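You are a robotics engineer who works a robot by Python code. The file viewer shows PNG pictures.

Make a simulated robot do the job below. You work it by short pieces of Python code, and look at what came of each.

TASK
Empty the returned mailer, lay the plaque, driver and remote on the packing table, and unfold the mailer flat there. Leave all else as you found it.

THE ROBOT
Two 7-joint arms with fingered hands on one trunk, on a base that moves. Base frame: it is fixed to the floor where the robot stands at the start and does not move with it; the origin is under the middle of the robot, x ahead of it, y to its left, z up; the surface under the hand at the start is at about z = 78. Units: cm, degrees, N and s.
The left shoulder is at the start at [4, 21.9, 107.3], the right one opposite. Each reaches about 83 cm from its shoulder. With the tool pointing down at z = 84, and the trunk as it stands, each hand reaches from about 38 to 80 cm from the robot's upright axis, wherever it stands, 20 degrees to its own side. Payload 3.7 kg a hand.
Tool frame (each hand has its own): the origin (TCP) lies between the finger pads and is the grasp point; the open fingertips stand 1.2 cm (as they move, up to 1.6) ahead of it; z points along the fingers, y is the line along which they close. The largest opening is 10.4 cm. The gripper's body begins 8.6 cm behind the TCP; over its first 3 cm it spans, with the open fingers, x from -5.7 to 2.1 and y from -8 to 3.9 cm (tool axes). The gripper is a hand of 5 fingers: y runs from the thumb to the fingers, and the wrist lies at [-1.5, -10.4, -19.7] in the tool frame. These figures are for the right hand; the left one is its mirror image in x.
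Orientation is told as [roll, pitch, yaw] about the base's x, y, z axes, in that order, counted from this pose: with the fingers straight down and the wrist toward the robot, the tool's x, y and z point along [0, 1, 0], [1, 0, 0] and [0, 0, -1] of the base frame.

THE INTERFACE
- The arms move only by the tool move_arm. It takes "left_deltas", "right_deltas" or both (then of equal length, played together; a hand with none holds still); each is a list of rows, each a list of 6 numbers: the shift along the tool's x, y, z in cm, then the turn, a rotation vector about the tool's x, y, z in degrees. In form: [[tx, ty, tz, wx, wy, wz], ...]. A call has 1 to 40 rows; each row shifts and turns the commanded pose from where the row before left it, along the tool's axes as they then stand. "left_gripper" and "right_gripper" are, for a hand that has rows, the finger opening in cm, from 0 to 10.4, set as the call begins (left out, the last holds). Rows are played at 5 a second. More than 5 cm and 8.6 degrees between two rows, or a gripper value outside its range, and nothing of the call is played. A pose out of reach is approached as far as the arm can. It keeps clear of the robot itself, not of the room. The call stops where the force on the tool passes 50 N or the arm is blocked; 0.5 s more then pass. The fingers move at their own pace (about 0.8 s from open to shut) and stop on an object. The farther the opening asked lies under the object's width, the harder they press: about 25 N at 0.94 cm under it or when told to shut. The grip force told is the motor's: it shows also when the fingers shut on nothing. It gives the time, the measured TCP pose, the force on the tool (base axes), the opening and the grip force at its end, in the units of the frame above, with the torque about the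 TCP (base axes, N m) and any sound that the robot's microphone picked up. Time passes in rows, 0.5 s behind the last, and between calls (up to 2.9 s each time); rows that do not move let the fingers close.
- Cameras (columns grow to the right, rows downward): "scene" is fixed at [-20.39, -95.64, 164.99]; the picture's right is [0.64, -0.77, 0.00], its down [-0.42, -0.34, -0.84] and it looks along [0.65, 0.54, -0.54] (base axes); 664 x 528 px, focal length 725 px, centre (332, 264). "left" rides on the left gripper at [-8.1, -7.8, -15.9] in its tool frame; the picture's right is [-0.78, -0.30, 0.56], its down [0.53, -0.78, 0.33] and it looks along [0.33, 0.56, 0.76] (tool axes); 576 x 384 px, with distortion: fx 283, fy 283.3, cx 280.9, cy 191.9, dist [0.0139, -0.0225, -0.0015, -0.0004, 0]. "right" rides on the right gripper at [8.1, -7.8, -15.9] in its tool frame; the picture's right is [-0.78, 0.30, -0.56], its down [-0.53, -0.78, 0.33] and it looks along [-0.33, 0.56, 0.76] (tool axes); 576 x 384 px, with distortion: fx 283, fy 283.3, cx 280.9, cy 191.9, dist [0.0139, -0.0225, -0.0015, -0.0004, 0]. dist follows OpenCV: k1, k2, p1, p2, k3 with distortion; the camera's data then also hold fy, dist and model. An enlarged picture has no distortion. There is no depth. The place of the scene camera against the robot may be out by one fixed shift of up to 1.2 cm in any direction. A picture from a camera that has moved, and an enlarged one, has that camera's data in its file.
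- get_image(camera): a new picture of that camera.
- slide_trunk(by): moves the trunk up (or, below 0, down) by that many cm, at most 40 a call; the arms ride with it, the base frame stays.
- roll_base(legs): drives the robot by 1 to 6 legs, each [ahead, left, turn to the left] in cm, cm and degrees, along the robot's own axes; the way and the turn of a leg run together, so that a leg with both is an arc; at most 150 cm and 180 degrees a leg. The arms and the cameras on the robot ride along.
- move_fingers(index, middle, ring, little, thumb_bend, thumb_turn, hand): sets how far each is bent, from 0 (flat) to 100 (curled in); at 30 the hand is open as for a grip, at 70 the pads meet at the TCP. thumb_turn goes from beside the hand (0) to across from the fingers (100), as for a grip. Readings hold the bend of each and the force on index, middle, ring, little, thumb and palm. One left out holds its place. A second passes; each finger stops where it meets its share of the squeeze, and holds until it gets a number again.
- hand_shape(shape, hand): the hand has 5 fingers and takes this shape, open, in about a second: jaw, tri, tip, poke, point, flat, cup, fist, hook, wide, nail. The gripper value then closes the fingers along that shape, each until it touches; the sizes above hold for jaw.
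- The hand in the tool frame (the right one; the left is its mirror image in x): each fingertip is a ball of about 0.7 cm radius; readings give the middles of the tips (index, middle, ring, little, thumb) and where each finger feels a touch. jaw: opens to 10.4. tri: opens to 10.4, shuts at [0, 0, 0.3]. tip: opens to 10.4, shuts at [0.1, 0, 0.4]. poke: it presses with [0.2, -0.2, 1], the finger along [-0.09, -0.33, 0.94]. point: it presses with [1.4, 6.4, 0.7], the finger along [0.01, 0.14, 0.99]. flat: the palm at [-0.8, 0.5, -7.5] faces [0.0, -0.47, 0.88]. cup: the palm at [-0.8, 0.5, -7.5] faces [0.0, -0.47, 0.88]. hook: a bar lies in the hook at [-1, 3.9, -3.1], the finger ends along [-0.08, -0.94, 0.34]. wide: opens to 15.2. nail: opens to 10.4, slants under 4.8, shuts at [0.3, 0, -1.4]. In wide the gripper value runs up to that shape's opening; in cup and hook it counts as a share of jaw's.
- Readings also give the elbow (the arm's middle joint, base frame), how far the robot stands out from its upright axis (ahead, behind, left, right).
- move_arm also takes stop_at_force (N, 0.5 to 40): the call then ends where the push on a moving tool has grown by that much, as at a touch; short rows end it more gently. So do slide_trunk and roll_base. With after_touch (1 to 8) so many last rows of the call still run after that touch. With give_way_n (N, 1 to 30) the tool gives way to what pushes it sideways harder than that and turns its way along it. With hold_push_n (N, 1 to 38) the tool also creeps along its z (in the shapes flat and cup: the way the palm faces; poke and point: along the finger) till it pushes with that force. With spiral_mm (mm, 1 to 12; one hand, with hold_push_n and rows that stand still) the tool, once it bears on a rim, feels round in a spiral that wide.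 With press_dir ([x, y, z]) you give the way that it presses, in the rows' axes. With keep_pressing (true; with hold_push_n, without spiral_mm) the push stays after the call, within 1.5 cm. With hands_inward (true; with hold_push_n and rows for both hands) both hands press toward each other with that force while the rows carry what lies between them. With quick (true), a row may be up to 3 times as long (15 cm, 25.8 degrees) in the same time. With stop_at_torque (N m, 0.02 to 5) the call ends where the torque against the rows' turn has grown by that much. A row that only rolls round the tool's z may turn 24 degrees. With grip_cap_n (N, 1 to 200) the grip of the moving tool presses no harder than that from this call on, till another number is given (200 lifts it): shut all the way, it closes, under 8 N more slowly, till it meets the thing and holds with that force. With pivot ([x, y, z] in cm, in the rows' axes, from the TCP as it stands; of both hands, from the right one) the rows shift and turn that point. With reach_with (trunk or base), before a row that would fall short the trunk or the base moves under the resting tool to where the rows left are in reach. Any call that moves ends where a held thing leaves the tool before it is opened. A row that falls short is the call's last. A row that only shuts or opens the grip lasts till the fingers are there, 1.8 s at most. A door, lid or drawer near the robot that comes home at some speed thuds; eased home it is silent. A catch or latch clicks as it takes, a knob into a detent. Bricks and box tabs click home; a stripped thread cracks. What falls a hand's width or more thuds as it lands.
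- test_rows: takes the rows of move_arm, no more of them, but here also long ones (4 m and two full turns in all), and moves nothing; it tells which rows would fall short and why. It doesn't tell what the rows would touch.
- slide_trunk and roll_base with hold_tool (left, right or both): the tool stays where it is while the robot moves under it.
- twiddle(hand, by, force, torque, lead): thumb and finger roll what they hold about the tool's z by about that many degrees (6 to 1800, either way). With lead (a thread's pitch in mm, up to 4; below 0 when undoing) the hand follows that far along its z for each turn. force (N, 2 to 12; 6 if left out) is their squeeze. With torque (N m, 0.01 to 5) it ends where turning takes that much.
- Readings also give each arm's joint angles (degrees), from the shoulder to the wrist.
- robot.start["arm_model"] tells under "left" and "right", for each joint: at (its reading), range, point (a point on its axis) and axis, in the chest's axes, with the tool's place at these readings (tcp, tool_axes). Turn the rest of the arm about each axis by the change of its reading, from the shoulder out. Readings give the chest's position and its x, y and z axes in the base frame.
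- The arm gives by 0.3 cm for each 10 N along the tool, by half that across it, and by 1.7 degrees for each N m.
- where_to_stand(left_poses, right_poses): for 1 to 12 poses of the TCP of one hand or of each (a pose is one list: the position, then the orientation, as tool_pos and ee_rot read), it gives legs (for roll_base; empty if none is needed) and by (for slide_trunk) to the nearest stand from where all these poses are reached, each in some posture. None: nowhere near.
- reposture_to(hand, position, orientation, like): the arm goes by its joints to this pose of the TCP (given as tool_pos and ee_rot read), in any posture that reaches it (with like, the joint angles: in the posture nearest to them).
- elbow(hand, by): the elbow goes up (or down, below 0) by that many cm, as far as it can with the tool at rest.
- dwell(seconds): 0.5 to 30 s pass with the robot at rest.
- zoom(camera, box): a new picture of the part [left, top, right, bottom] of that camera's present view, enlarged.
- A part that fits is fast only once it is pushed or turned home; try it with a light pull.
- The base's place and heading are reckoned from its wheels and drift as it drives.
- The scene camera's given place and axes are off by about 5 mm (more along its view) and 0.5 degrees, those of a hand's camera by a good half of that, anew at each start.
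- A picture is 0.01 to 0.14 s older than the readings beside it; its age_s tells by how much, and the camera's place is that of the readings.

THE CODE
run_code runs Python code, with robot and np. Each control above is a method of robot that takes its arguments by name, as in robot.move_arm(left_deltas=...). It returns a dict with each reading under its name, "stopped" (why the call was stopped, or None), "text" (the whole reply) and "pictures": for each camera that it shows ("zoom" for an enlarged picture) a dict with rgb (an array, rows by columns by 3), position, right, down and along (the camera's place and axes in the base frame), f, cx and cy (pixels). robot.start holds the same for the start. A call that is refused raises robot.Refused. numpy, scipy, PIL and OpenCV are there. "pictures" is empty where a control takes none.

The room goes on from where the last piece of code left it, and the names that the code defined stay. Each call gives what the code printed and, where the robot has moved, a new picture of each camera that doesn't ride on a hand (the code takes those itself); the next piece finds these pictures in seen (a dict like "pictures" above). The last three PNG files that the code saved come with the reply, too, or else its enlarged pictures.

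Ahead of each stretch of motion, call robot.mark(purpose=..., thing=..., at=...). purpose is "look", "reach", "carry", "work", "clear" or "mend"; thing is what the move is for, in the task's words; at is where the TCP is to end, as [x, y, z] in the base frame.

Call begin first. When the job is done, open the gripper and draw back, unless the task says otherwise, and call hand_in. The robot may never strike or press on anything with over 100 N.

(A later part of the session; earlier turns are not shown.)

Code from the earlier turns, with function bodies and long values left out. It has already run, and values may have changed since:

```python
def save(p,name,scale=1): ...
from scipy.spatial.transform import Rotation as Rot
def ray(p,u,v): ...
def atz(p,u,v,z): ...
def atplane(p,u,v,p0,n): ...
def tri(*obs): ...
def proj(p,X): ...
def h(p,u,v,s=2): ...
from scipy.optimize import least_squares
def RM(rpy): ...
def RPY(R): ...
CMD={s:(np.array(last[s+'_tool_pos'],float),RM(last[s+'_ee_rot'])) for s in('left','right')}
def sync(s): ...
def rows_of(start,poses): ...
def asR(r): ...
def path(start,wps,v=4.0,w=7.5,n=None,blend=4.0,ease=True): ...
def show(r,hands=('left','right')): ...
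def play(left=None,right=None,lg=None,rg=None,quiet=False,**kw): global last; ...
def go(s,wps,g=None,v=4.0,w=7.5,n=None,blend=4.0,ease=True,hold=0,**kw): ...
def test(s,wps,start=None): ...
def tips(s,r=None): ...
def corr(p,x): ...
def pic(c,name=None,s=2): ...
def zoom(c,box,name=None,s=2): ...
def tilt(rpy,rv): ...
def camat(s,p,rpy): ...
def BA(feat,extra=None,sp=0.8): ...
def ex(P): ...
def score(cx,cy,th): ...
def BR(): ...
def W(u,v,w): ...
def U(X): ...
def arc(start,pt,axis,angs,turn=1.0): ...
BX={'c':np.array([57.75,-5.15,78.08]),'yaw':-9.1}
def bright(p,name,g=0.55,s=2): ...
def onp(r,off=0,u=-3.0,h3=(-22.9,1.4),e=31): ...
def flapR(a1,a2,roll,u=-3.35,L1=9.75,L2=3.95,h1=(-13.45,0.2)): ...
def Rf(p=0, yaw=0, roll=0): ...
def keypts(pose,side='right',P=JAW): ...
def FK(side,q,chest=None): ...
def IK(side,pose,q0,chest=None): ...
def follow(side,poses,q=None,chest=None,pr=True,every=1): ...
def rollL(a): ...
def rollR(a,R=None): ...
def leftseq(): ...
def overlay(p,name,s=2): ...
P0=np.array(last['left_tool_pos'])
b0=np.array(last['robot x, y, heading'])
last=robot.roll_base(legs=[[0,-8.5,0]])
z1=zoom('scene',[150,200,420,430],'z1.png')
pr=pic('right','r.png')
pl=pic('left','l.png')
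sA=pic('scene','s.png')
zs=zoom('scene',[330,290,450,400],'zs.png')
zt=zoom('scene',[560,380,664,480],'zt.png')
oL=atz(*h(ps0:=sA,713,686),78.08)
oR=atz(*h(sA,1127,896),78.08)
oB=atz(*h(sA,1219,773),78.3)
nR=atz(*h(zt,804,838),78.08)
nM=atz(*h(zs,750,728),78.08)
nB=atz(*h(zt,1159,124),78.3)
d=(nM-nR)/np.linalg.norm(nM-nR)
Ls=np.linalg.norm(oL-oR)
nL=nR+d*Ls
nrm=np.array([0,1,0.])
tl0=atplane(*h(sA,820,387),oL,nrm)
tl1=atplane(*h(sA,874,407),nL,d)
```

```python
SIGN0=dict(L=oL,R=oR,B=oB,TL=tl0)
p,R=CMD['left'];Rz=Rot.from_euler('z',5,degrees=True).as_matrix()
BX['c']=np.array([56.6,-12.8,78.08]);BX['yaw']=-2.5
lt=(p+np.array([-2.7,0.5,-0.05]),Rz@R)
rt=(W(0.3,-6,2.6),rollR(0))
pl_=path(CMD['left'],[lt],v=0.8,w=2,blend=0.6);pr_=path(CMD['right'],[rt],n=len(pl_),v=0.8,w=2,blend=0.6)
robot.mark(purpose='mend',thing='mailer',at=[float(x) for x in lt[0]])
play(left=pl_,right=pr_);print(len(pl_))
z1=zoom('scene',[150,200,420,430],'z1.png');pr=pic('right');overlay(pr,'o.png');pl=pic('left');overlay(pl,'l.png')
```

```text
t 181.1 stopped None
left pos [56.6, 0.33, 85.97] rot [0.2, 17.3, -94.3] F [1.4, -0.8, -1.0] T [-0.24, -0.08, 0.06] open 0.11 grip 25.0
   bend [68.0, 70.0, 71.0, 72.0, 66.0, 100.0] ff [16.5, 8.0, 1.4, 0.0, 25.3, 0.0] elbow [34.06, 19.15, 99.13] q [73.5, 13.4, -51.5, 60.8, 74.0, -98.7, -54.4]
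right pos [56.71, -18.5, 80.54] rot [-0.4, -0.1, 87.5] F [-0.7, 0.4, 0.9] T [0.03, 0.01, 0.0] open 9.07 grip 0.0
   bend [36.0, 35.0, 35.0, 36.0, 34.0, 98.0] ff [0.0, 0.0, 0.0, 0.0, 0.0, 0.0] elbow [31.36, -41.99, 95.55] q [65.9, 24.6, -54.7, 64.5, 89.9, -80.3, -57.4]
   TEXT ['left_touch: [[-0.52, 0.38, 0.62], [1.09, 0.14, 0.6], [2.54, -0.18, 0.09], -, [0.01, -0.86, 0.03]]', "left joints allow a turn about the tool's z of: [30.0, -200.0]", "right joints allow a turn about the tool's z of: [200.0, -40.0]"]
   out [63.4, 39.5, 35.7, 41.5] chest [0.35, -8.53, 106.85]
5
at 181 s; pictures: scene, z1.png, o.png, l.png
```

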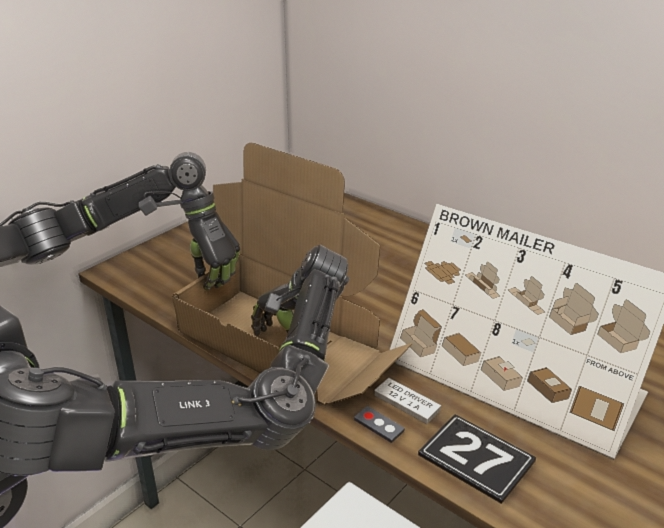

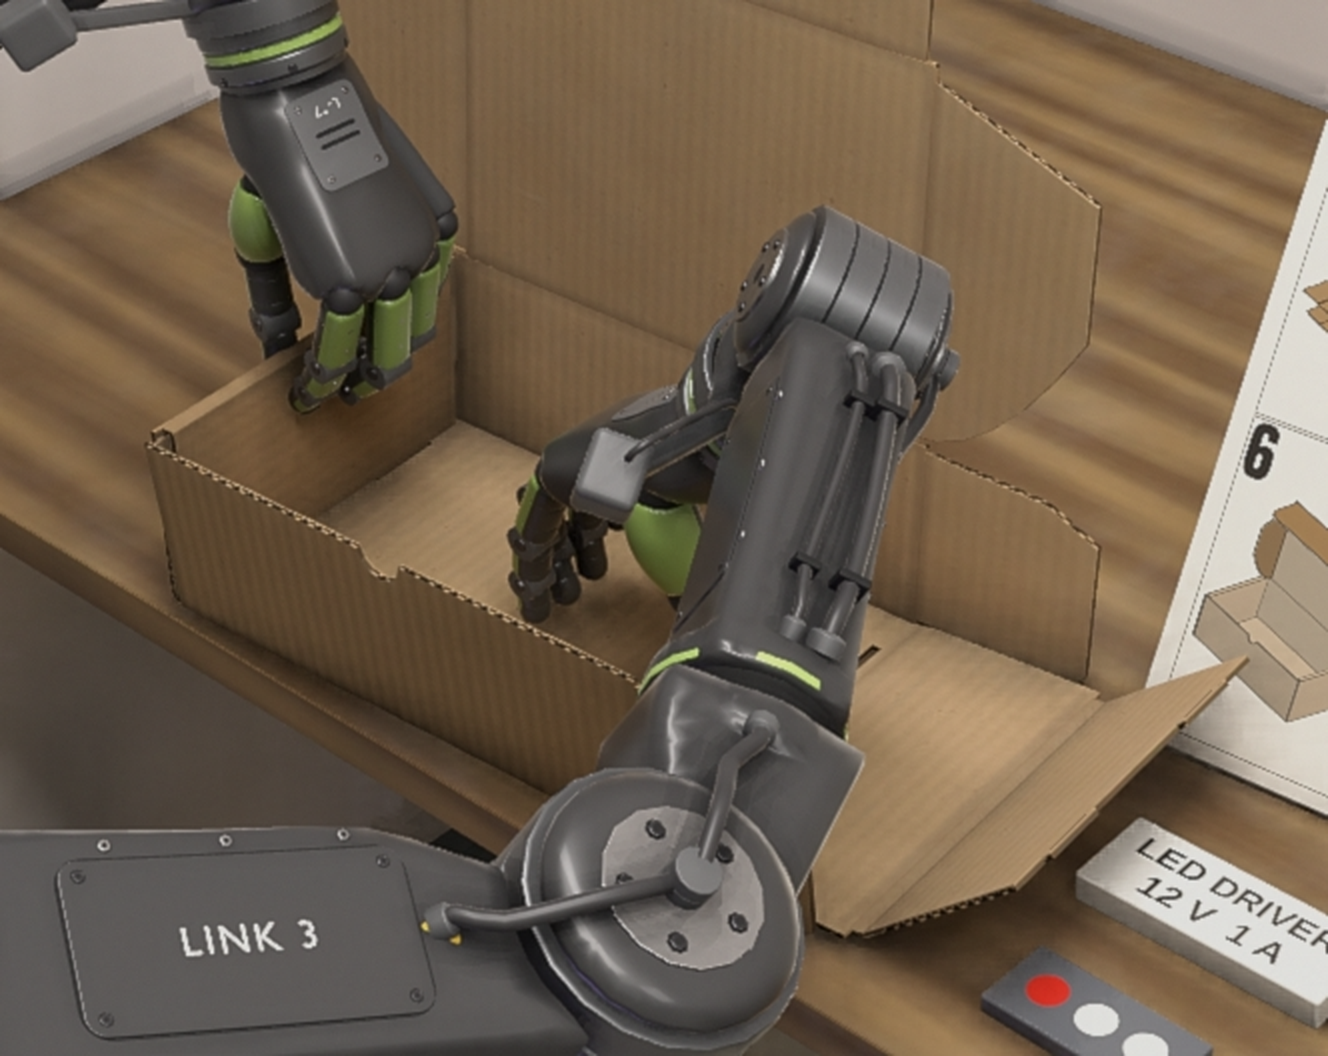

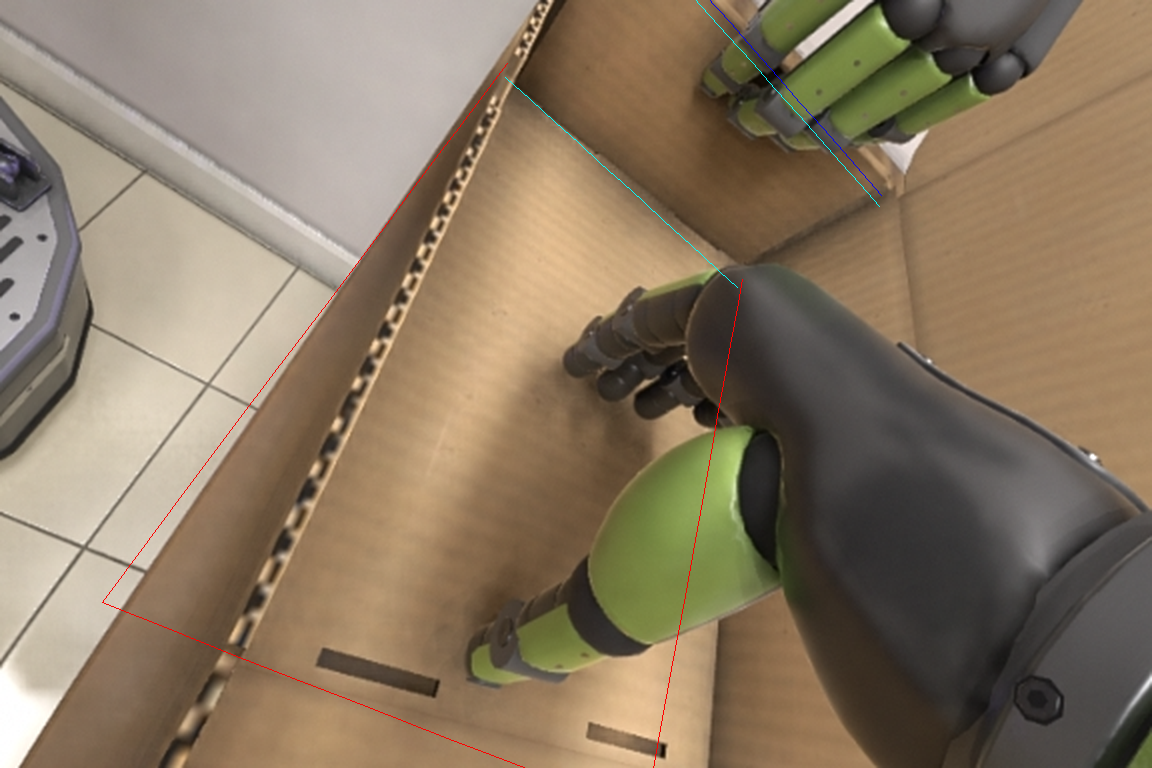

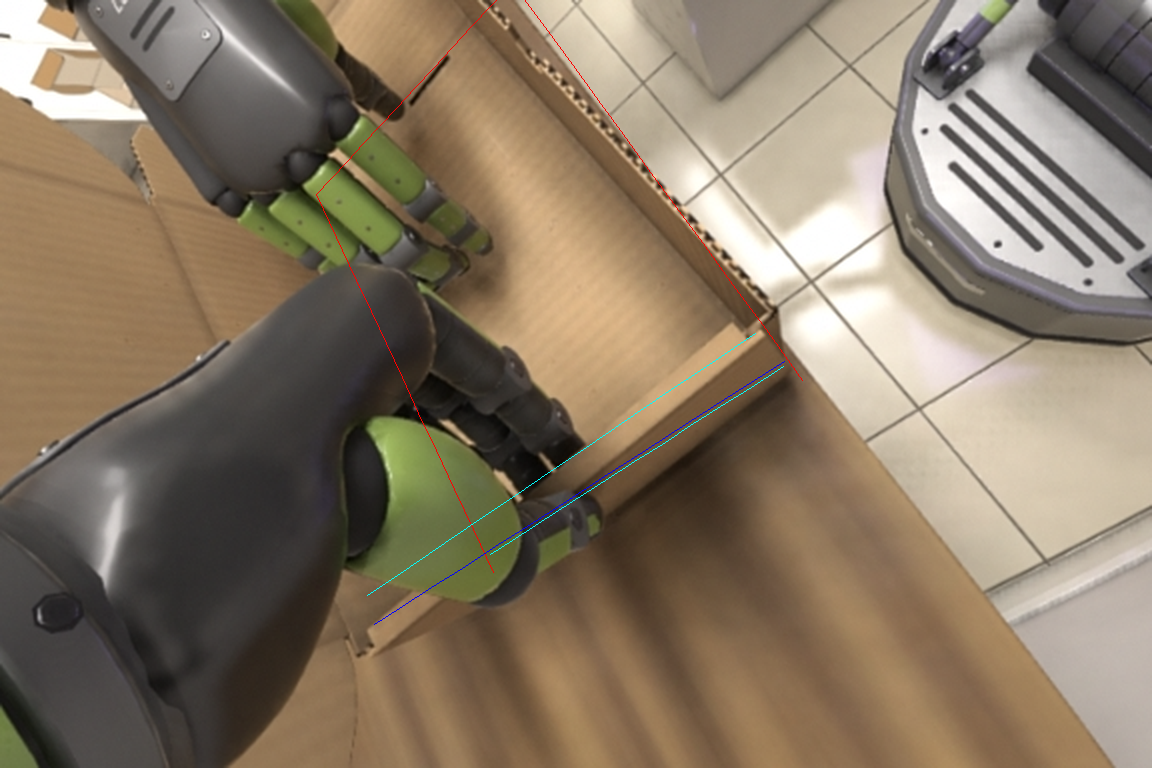

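```python
def fitBX(obs,x0=None,pr_=True):
    # obs: (pic,(px,py),(u,v,w)) ; None in u or v = free along that axis
    def res(x):
        c,s=np.cos(np.radians(x[2])),np.sin(np.radians(x[2]));out=[]
        for p,uv,(u,v,w) in obs:
            X=atz(*h(p,*uv),78.08+w)[:2]-x[:2];q=(c*X[0]+s*X[1],-s*X[0]+c*X[1])
            if u is not None: out.append(q[0]-u)
            if v is not None: out.append(q[1]-v)
        return np.array(out)
    r=least_squares(res,[*BX['c'][:2],BX['yaw']])
    if pr_: print('fit',r.x.round(2),'res',r.fun.round(2))
    return r.x
pr=pic('right');pl=pic('left')
xs=fitBX([(z1,(177,598),(-8.9,13.4,0.05)),(z1,(457,420),(8.65,12.5,.29)),(z1,(585,790),(-8.9,None,0.05)),(z1,(915,623),(8.7,-13.3,.29))])
xr=fitBX([(pr,(322,648),(-6.45,-12.35,.29)),(pr,(440,680),(-2.9,-12.35,.29)),(pr,(590,723),(2.9,-12.35,.29)),(pr,(667,745),(6.45,-12.35,.29)),(pr,(718,630),(8.65,None,.29)),(pr,(720,250),(None,12.5,.29))])
xl=fitBX([(pl,(788,372),(-8.75,13.45,0.02)),(pl,(733,322),(-8.4,12.6,8.85)),(pl,(362,654),(8.8,13.3,8.85)),(pl,(490,30),(-8.7,None,.29))])
zs=zoom('scene',[340,300,450,400],'zs.png')
```

```text
fit [ 58.11 -12.35   3.8 ] res [ 0.19  0.11 -0.4   0.08  0.78 -0.57 -0.19]
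fit [ 57.94 -12.36   4.43] res [-0.07  0.03  0.   -0.01 -0.04 -0.14  0.02 -0.22  0.09  0.34]
fit [ 58.06 -12.71   2.15] res [-0.17 -0.04 -0.28 -0.11  0.54  0.15 -0.09]
at 181 s; pictures: zs.png
```

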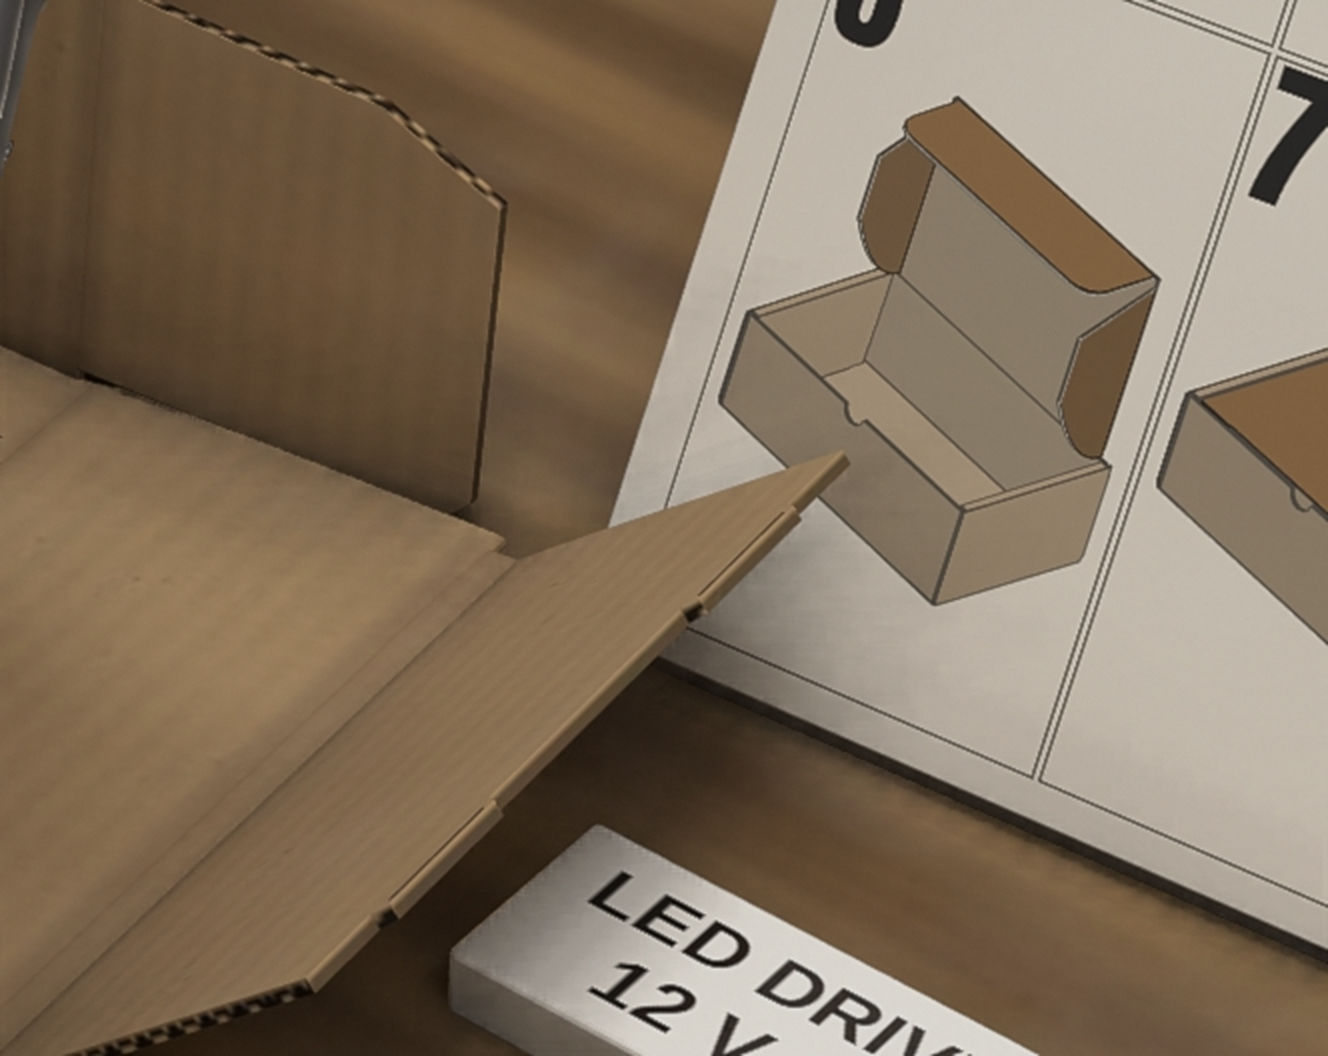

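```python
BX['c']=np.array([58.0,-12.45,78.08]);BX['yaw']=4.0
p,R=CMD['right'];q=(p+[0,0,-0.8],R)
robot.mark(purpose='work',thing='mailer floor',at=[float(p[0]),float(p[1]),79.3])
play(right=[q]*6,hold_push_n=31,keep_pressing=True)
show(last,['left'])
print(np.round(U(tips('right')),2));print(np.round(U(tips('left')),2),np.round(U(last['left_tool_pos']),2))
pr=pic('right');overlay(pr,'o.png');pl=pic('left');overlay(pl,'l.png')
```

```text
t 182.8 stopped None
right pos [56.87, -18.46, 79.25] rot [-0.9, -1.1, 87.7] F [-4.8, -3.3, 32.1] T [0.17, -0.03, 0.04] open 8.67 grip 0.1
   bend [36.0, 37.0, 35.0, 36.0, 36.0, 98.0] ff [0.0, 19.2, 0.1, 0.0, 12.9, 0.1] elbow [31.52, -41.54, 95.21] q [64.5, 23.7, -54.1, 62.4, 89.8, -78.8, -60.1]
   TEXT ['left_touch: [[-0.52, 0.41, 0.59], [1.12, 0.26, 0.54], [2.62, -0.11, 0.21], -, [-0.02, -0.85, -0.14]]', 'right_touch: [-, [-0.7, 5.15, 1.12], -, -, [0.45, -6.02, 0.9]]', "right joints allow a turn about the tool's z of: [180.0, -40.0]"]
   out [63.2, 39.7, 35.6, 41.1] chest [0.04, -8.47, 106.87]
t 182.8 stopped None
left pos [56.39, 0.44, 85.97] rot [0.3, 17.3, -94.2] F [3.4, 0.3, -0.2] T [-0.25, -0.06, 0.02] open 0.08 grip 25.1
   bend [68.0, 70.0, 71.0, 72.0, 67.0, 100.0] ff [16.0, 7.7, 1.2, 0.1, 24.6, 0.1] elbow [34.33, 19.04, 99.29] q [73.5, 13.1, -51.5, 59.8, 73.9, -98.3, -55.0]
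   TEXT ['left_touch: [[-0.52, 0.41, 0.59], [1.12, 0.26, 0.54], [2.62, -0.11, 0.21], -, [-0.02, -0.85, -0.14]]', 'right_touch: [-, [-0.7, 5.15, 1.12], -, -, [0.45, -6.02, 0.9]]', "right joints allow a turn about the tool's z of: [180.0, -40.0]"]
   out [63.2, 39.7, 35.6, 41.1] chest [0.04, -8.47, 106.87]
[[ -1.55  -0.67   0.84]
 [ -0.07  -1.11   0.98]
 [  1.84  -1.04   1.28]
 [  3.16  -1.26   3.09]
 [ -2.21 -11.37   0.91]]
[[-1.27 12.43  7.21]
 [ 0.38 12.34  7.33]
 [ 1.96 12.25  7.81]
 [ 3.44 11.89  9.  ]
 [-0.61 14.19  7.95]] [-0.71 12.97  7.89]
at 183 s; pictures: scene, o.png, l.png
```

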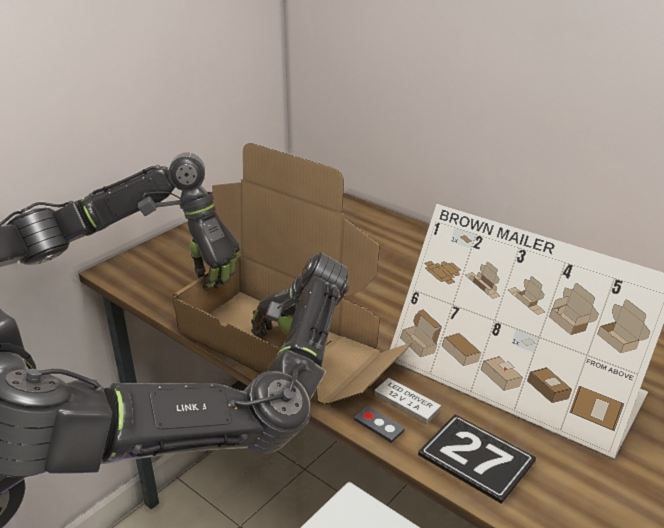

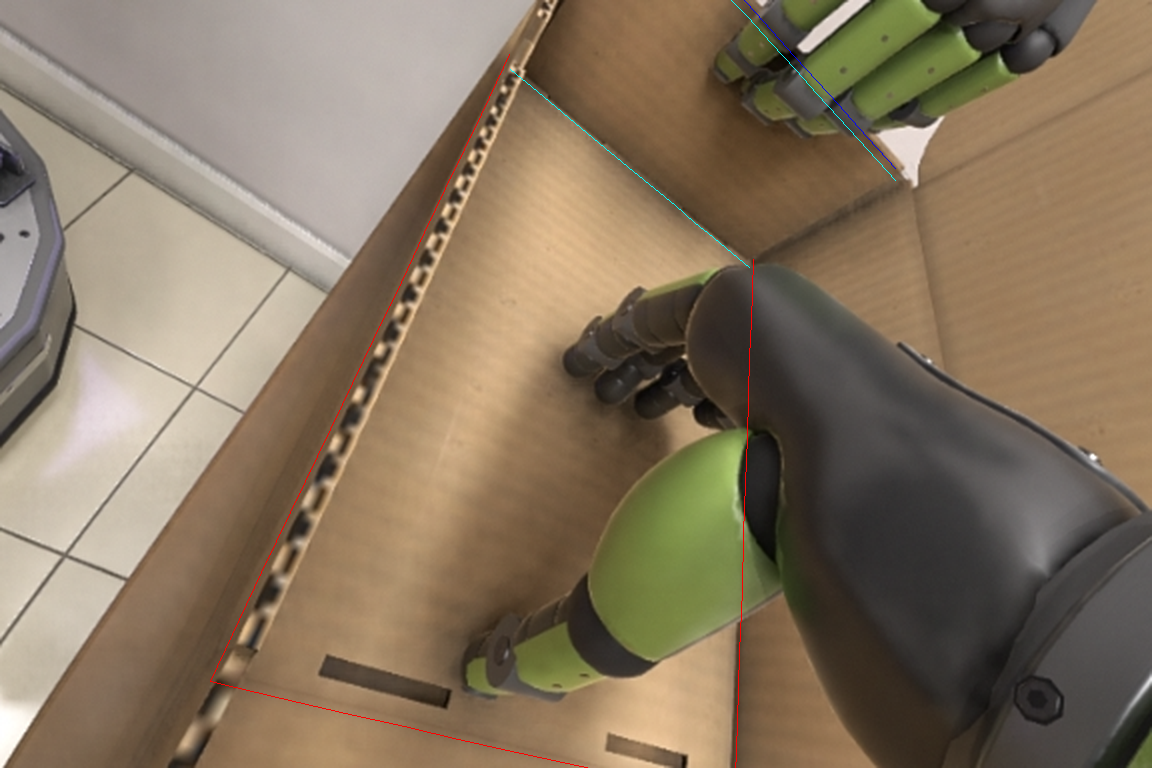

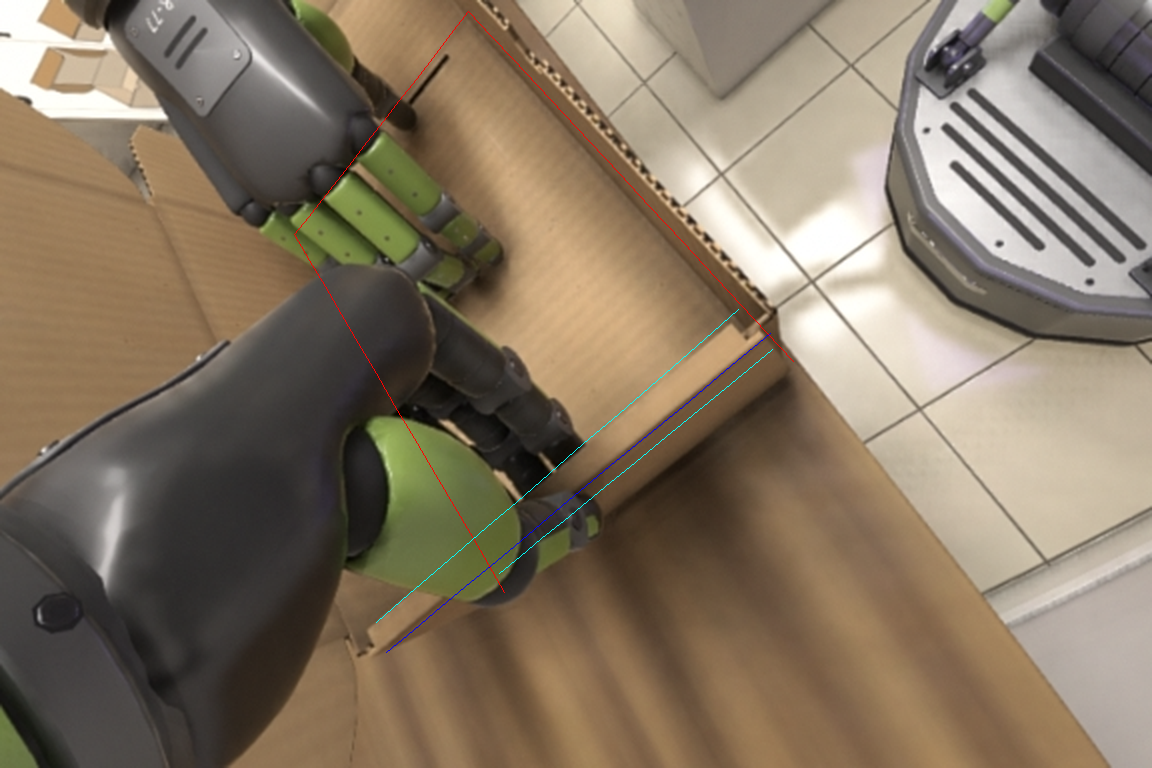

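```python
def RL(a,dy=0): return Rot.from_euler('z',dy,degrees=True).as_matrix()@rollL(a)
pm=np.array(last['left_tool_pos']);Rm=RM(last['left_ee_rot'])
pv=W(-0.6,13.28,7.5);cL=Rm.T@(pv-pm)
p,R=CMD['left'];pv0=p+R@cL;print(cL,U(pv0),RPY(R))
ps=[];N=8
for i in range(1,N+1):
    a=-17.8+(14+17.8)*i/N;dy=np.interp(i,[0,5],[-8.0,-1.0]);Q=RL(a,dy)
    ps.append((pv0+np.array([0,0,0.028*i])-Q@cL,Q))
robot.mark(purpose='work',thing='mailer left side wall',at=[float(x) for x in ps[-1][0]])
play(left=ps,stop_at_force=22);show(last,['right'])
print(np.round(U(tips('left')),2),np.round(U(last['left_tool_pos']),2))
zr=zoom('right',[240,0,470,150],'zr.png');zl=zoom('left',[160,130,420,340],'zl.png');zs=zoom('scene',[165,240,285,330],'zs.png')
```

```text
[ 0.06 -0.19  0.47] [-0.52 13.05  7.54] [  0.3  17.8 -94. ]
t 184.9 stopped None
left pos [56.28, 0.61, 86.27] rot [0.2, -13.8, -87.2] F [0.8, 0.4, -6.3] T [0.28, -0.02, -0.24] open 0.08 grip 24.8
   bend [69.0, 69.0, 69.0, 71.0, 67.0, 100.0] ff [13.5, 6.1, 4.6, 5.4, 29.2, 0.0] elbow [30.78, 23.99, 93.69] q [59.8, 21.8, -34.8, 65.9, 89.2, -86.5, -58.8]
   TEXT ['left_touch: [[-0.48, 0.28, 0.27], [0.96, 0.29, 0.34], [2.82, 0.38, 0.03], [4.37, 0.42, -0.73], [0.17, -0.79, 0.3]]', 'right_touch: [-, [-0.86, 5.48, 1.25], -, -, [0.3, -5.9, 0.88]]', "left joints allow a turn about the tool's z of: [50.0, -220.0]"]
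   out [63.0, 39.5, 40.1, 41.1] chest [-0.05, -8.42, 107.18]
t 184.9 stopped None
right pos [56.82, -18.66, 79.17] rot [-0.9, -1.0, 87.7] F [-5.8, -5.3, 32.2] T [0.08, -0.05, 0.08] open 8.93 grip 0.0
   bend [36.0, 35.0, 35.0, 36.0, 36.0, 98.0] ff [0.1, 17.6, 0.0, 0.1, 14.3, 0.0] elbow [31.3, -41.92, 95.42] q [64.2, 23.9, -54.1, 62.3, 89.8, -78.7, -60.4]
   TEXT ['left_touch: [[-0.48, 0.28, 0.27], [0.96, 0.29, 0.34], [2.82, 0.38, 0.03], [4.37, 0.42, -0.73], [0.17, -0.79, 0.3]]', 'right_touch: [-, [-0.86, 5.48, 1.25], -, -, [0.3, -5.9, 0.88]]', "left joints allow a turn about the tool's z of: [50.0, -220.0]"]
   out [63.0, 39.5, 40.1, 41.1] chest [-0.05, -8.42, 107.18]
[[-1.35 12.34  7.95]
 [ 0.22 12.35  7.82]
 [ 1.94 12.27  8.35]
 [ 3.49 12.79  9.45]
 [-0.52 14.25  7.68]] [-0.8  13.15  8.19]
at 185 s; pictures: scene, zr.png, zl.png, zs.png
```

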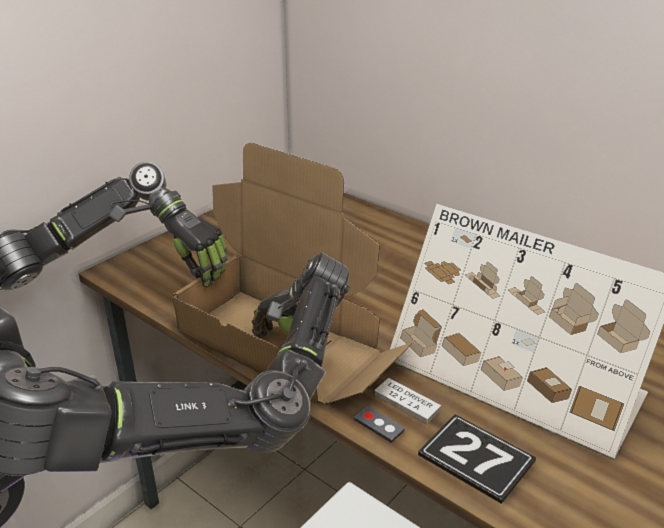

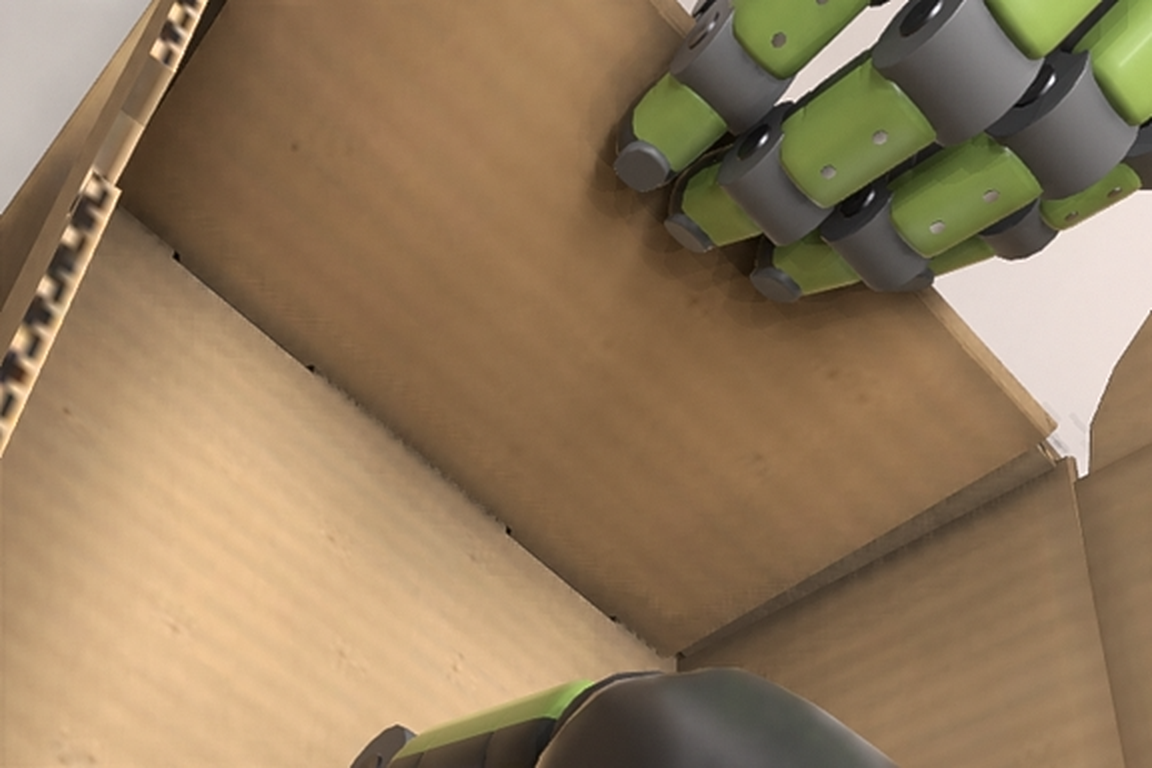

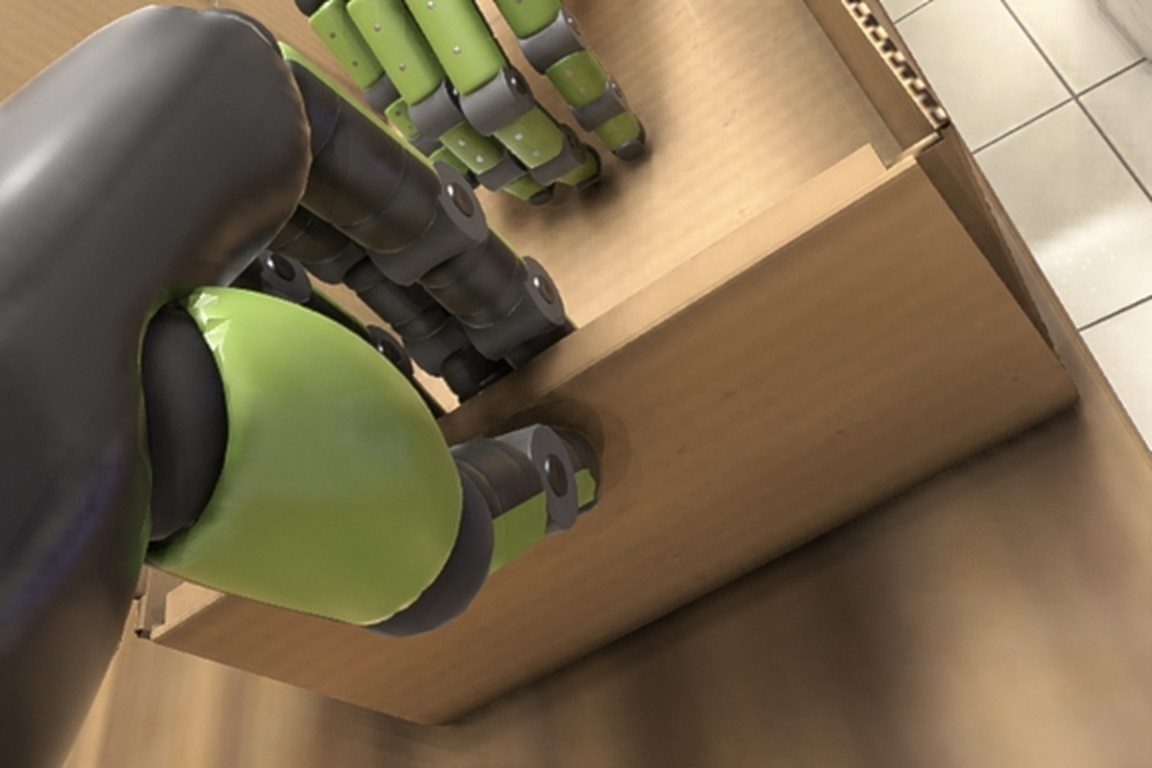

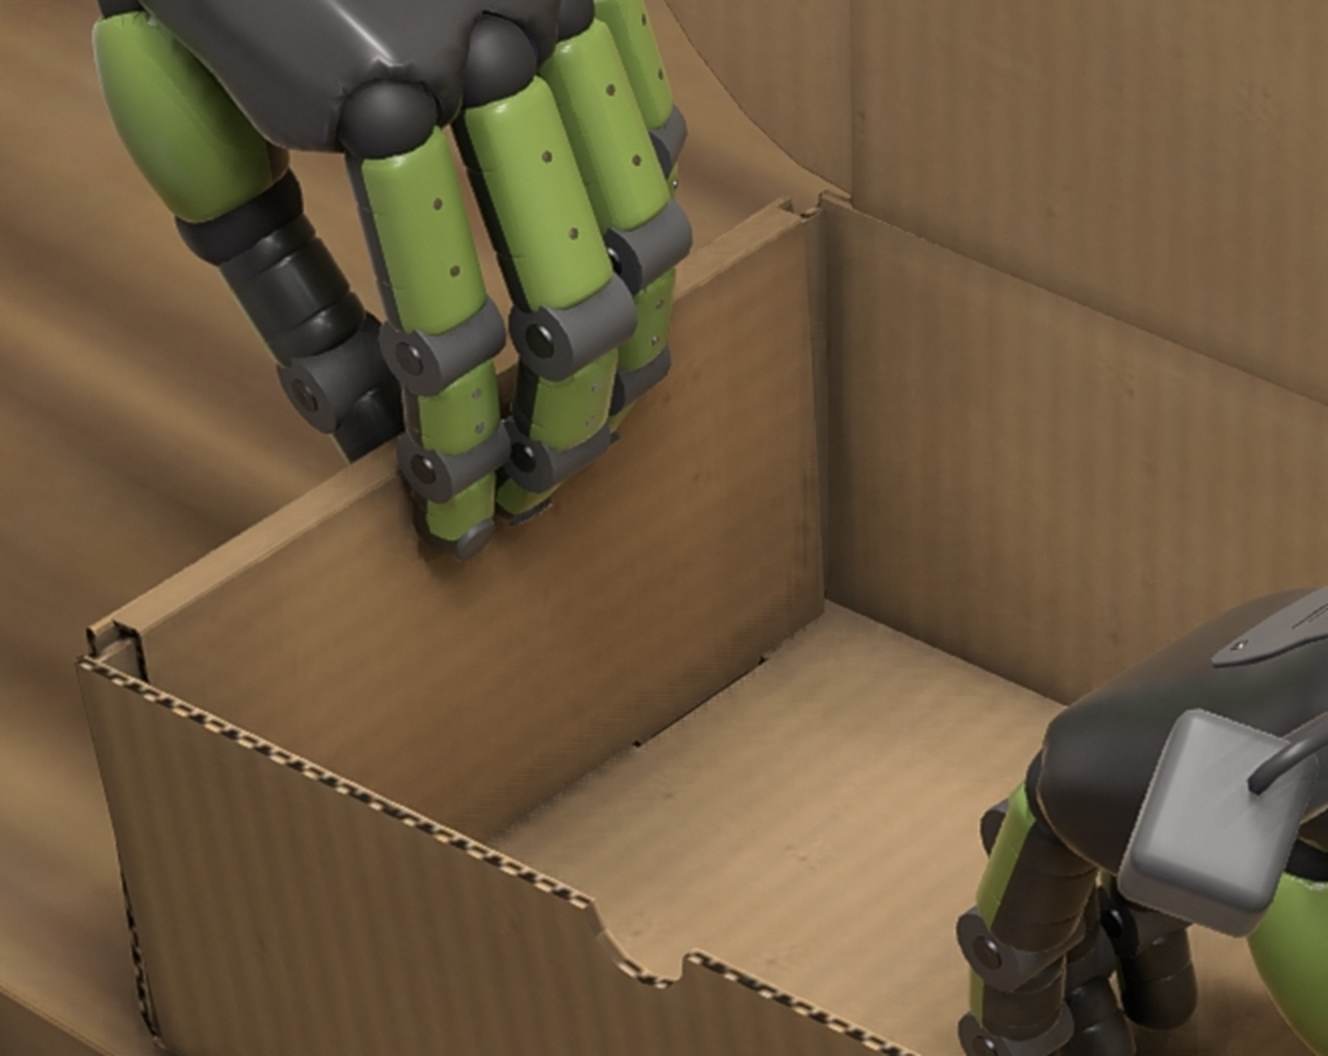

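```python
p,R=CMD['left'];pv1=p+R@cL
ps=[];N=6
for i in range(1,N+1):
    Q=RL(14+21*i/N,-1.0);ps.append((pv1+np.array([0,0,0.025*i])-Q@cL,Q))
robot.mark(purpose='work',thing='mailer left side wall',at=[float(x) for x in ps[-1][0]])
play(left=ps,stop_at_force=22);print(last['right_force'],last['right_tool_pos'])
print(np.round(U(tips('left')),2),np.round(U(last['left_tool_pos']),2))
zr=zoom('right',[240,0,470,150],'zr.png');zl=zoom('left',[160,130,420,340],'zl.png');zs=zoom('scene',[165,240,285,330],'zs.png')
```

```text
t 186.6 stopped None
left pos [56.37, 0.59, 86.62] rot [0.6, -34.2, -87.7] F [1.5, -1.0, -4.0] T [0.57, -0.24, -0.23] open 0.08 grip 24.6
   bend [69.0, 69.0, 68.0, 70.0, 66.0, 100.0] ff [18.8, 5.9, 8.0, 9.1, 36.6, 0.1] elbow [28.38, 24.08, 90.45] q [52.0, 21.2, -23.8, 61.8, 101.4, -84.1, -70.7]
   TEXT ['left_touch: [[-0.83, 0.51, -0.09], [0.97, 0.33, 0.33], [2.87, 0.39, 0.02], [4.69, 0.46, -0.52], [0.26, -0.96, 0.5]]', 'right_touch: [-, [-0.82, 5.37, 1.16], -, -, [0.31, -5.95, 0.88]]', "left joints allow a turn about the tool's z of: [50.0, -240.0]"]
   out [63.0, 39.5, 39.6, 41.2] chest [-0.07, -8.44, 107.18]
[-5.7, -5.3, 31.1] [56.83, -18.63, 79.18]
[[-1.43 12.29  8.55]
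 [ 0.3  12.23  8.47]
 [ 2.18 12.31  8.78]
 [ 3.55 13.18  9.9 ]
 [-0.48 14.    7.51]] [-0.72 13.12  8.54]
at 187 s; pictures: scene, zr.png, zl.png, zs.png
```

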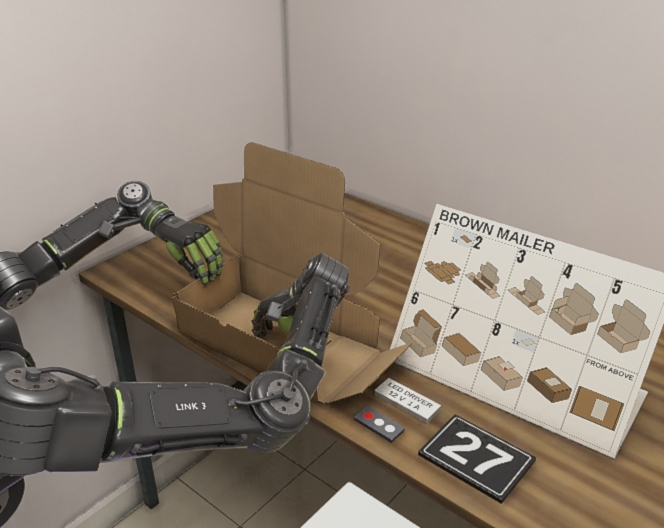

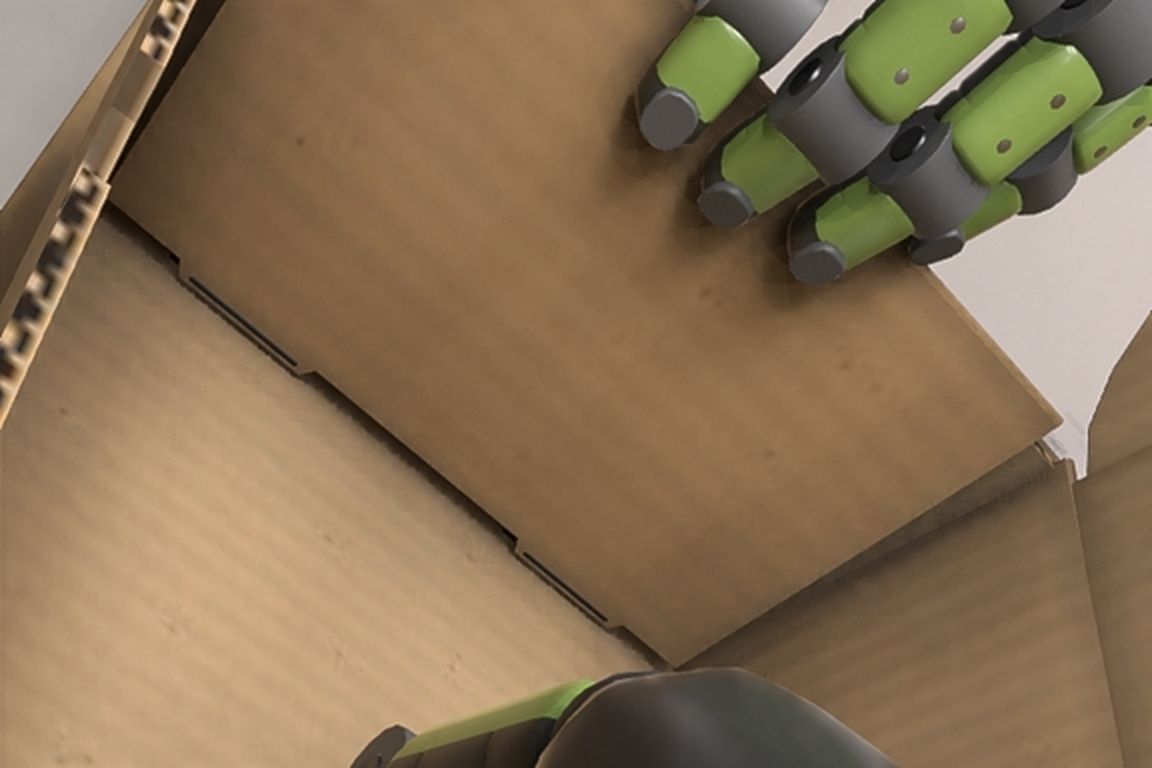

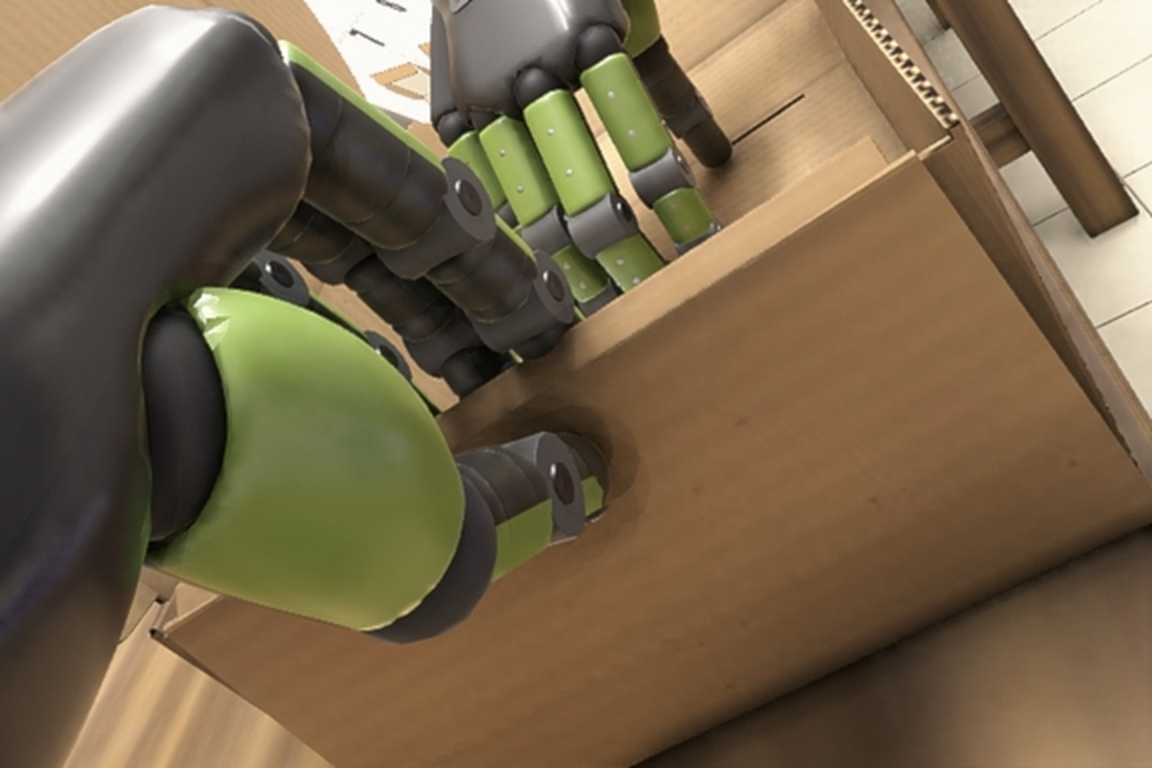

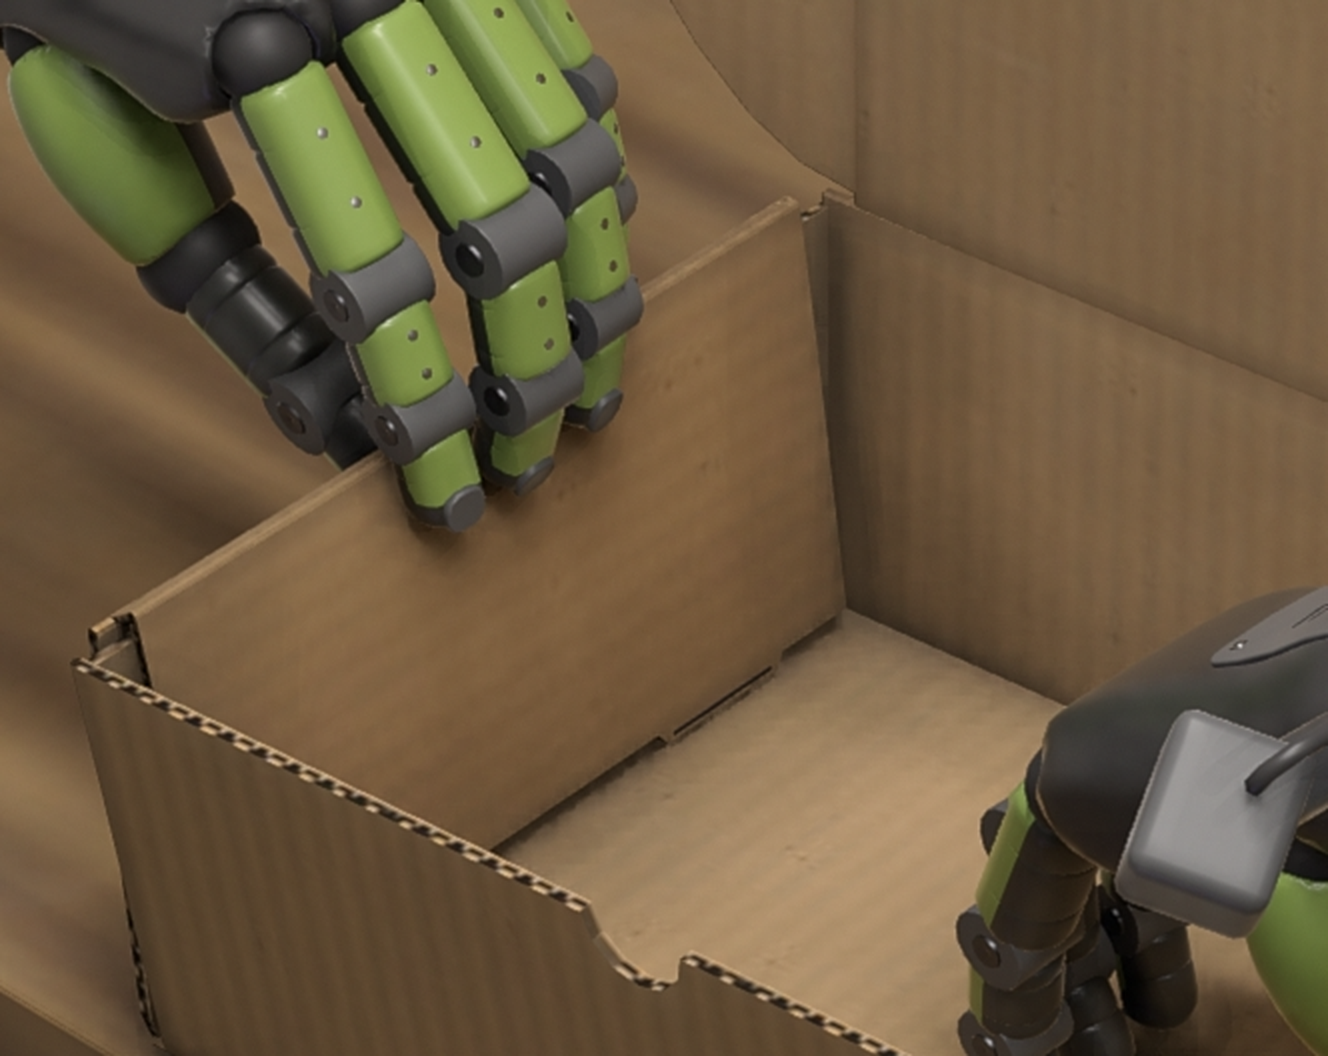

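```python
p,R=CMD['left'];pv2=W(-0.6,13.3,8.3)+(p-np.array(last['left_tool_pos']));c2=R.T@(pv2-p)
ps=[];N=6
for i in range(1,N+1):
    Q=RL(35+19*i/N,-1.0);ps.append((pv2+BR()@np.array([0,1.0,0.3])*(i/N)**1.3-Q@c2,Q))
robot.mark(purpose='work',thing='mailer left side wall',at=[float(x) for x in ps[-1][0]])
play(left=ps,stop_at_force=20);print(last['right_force'],last['right_tool_pos'])
print(np.round(U(tips('left')),2),np.round(U(last['left_tool_pos']),2))
pr=pic('right','r.png');pl=pic('left','l.png');zs=zoom('scene',[150,225,300,345],'zs.png')
```

```text
t 188.4 stopped None
left pos [56.13, 1.48, 87.05] rot [0.9, -53.3, -88.4] F [1.4, -8.9, -0.7] T [0.37, -0.19, -0.2] open 0.02 grip 25.4
   bend [66.0, 67.0, 67.0, 71.0, 66.0, 100.0] ff [14.5, 6.7, 7.4, 3.5, 24.6, 0.0] elbow [27.44, 22.89, 88.22] q [47.2, 18.2, -14.2, 53.3, 113.0, -87.6, -82.3]
   TEXT ['left_touch: [[-0.67, 0.49, 0.55], [0.95, 0.51, 0.46], [2.63, 0.51, 0.26], [4.58, 0.16, -0.69], [0.22, -1.31, 0.86]]', 'right_touch: [-, [-0.85, 5.69, 1.16], -, -, [0.15, -5.77, 1.06]]', "left joints allow a turn about the tool's z of: [30.0, -240.0]"]
   out [63.1, 39.5, 37.8, 41.0] chest [-0.04, -8.47, 107.18]
[-2.1, -0.1, 29.5] [56.88, -18.51, 79.31]
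[[-1.64 13.15  9.44]
 [ 0.1  12.96  9.34]
 [ 1.79 13.19  9.6 ]
 [ 3.33 14.57 10.04]
 [-0.85 14.67  7.63]] [-0.89 14.03  8.97]
at 188 s; pictures: scene, r.png, l.png, zs.png
```

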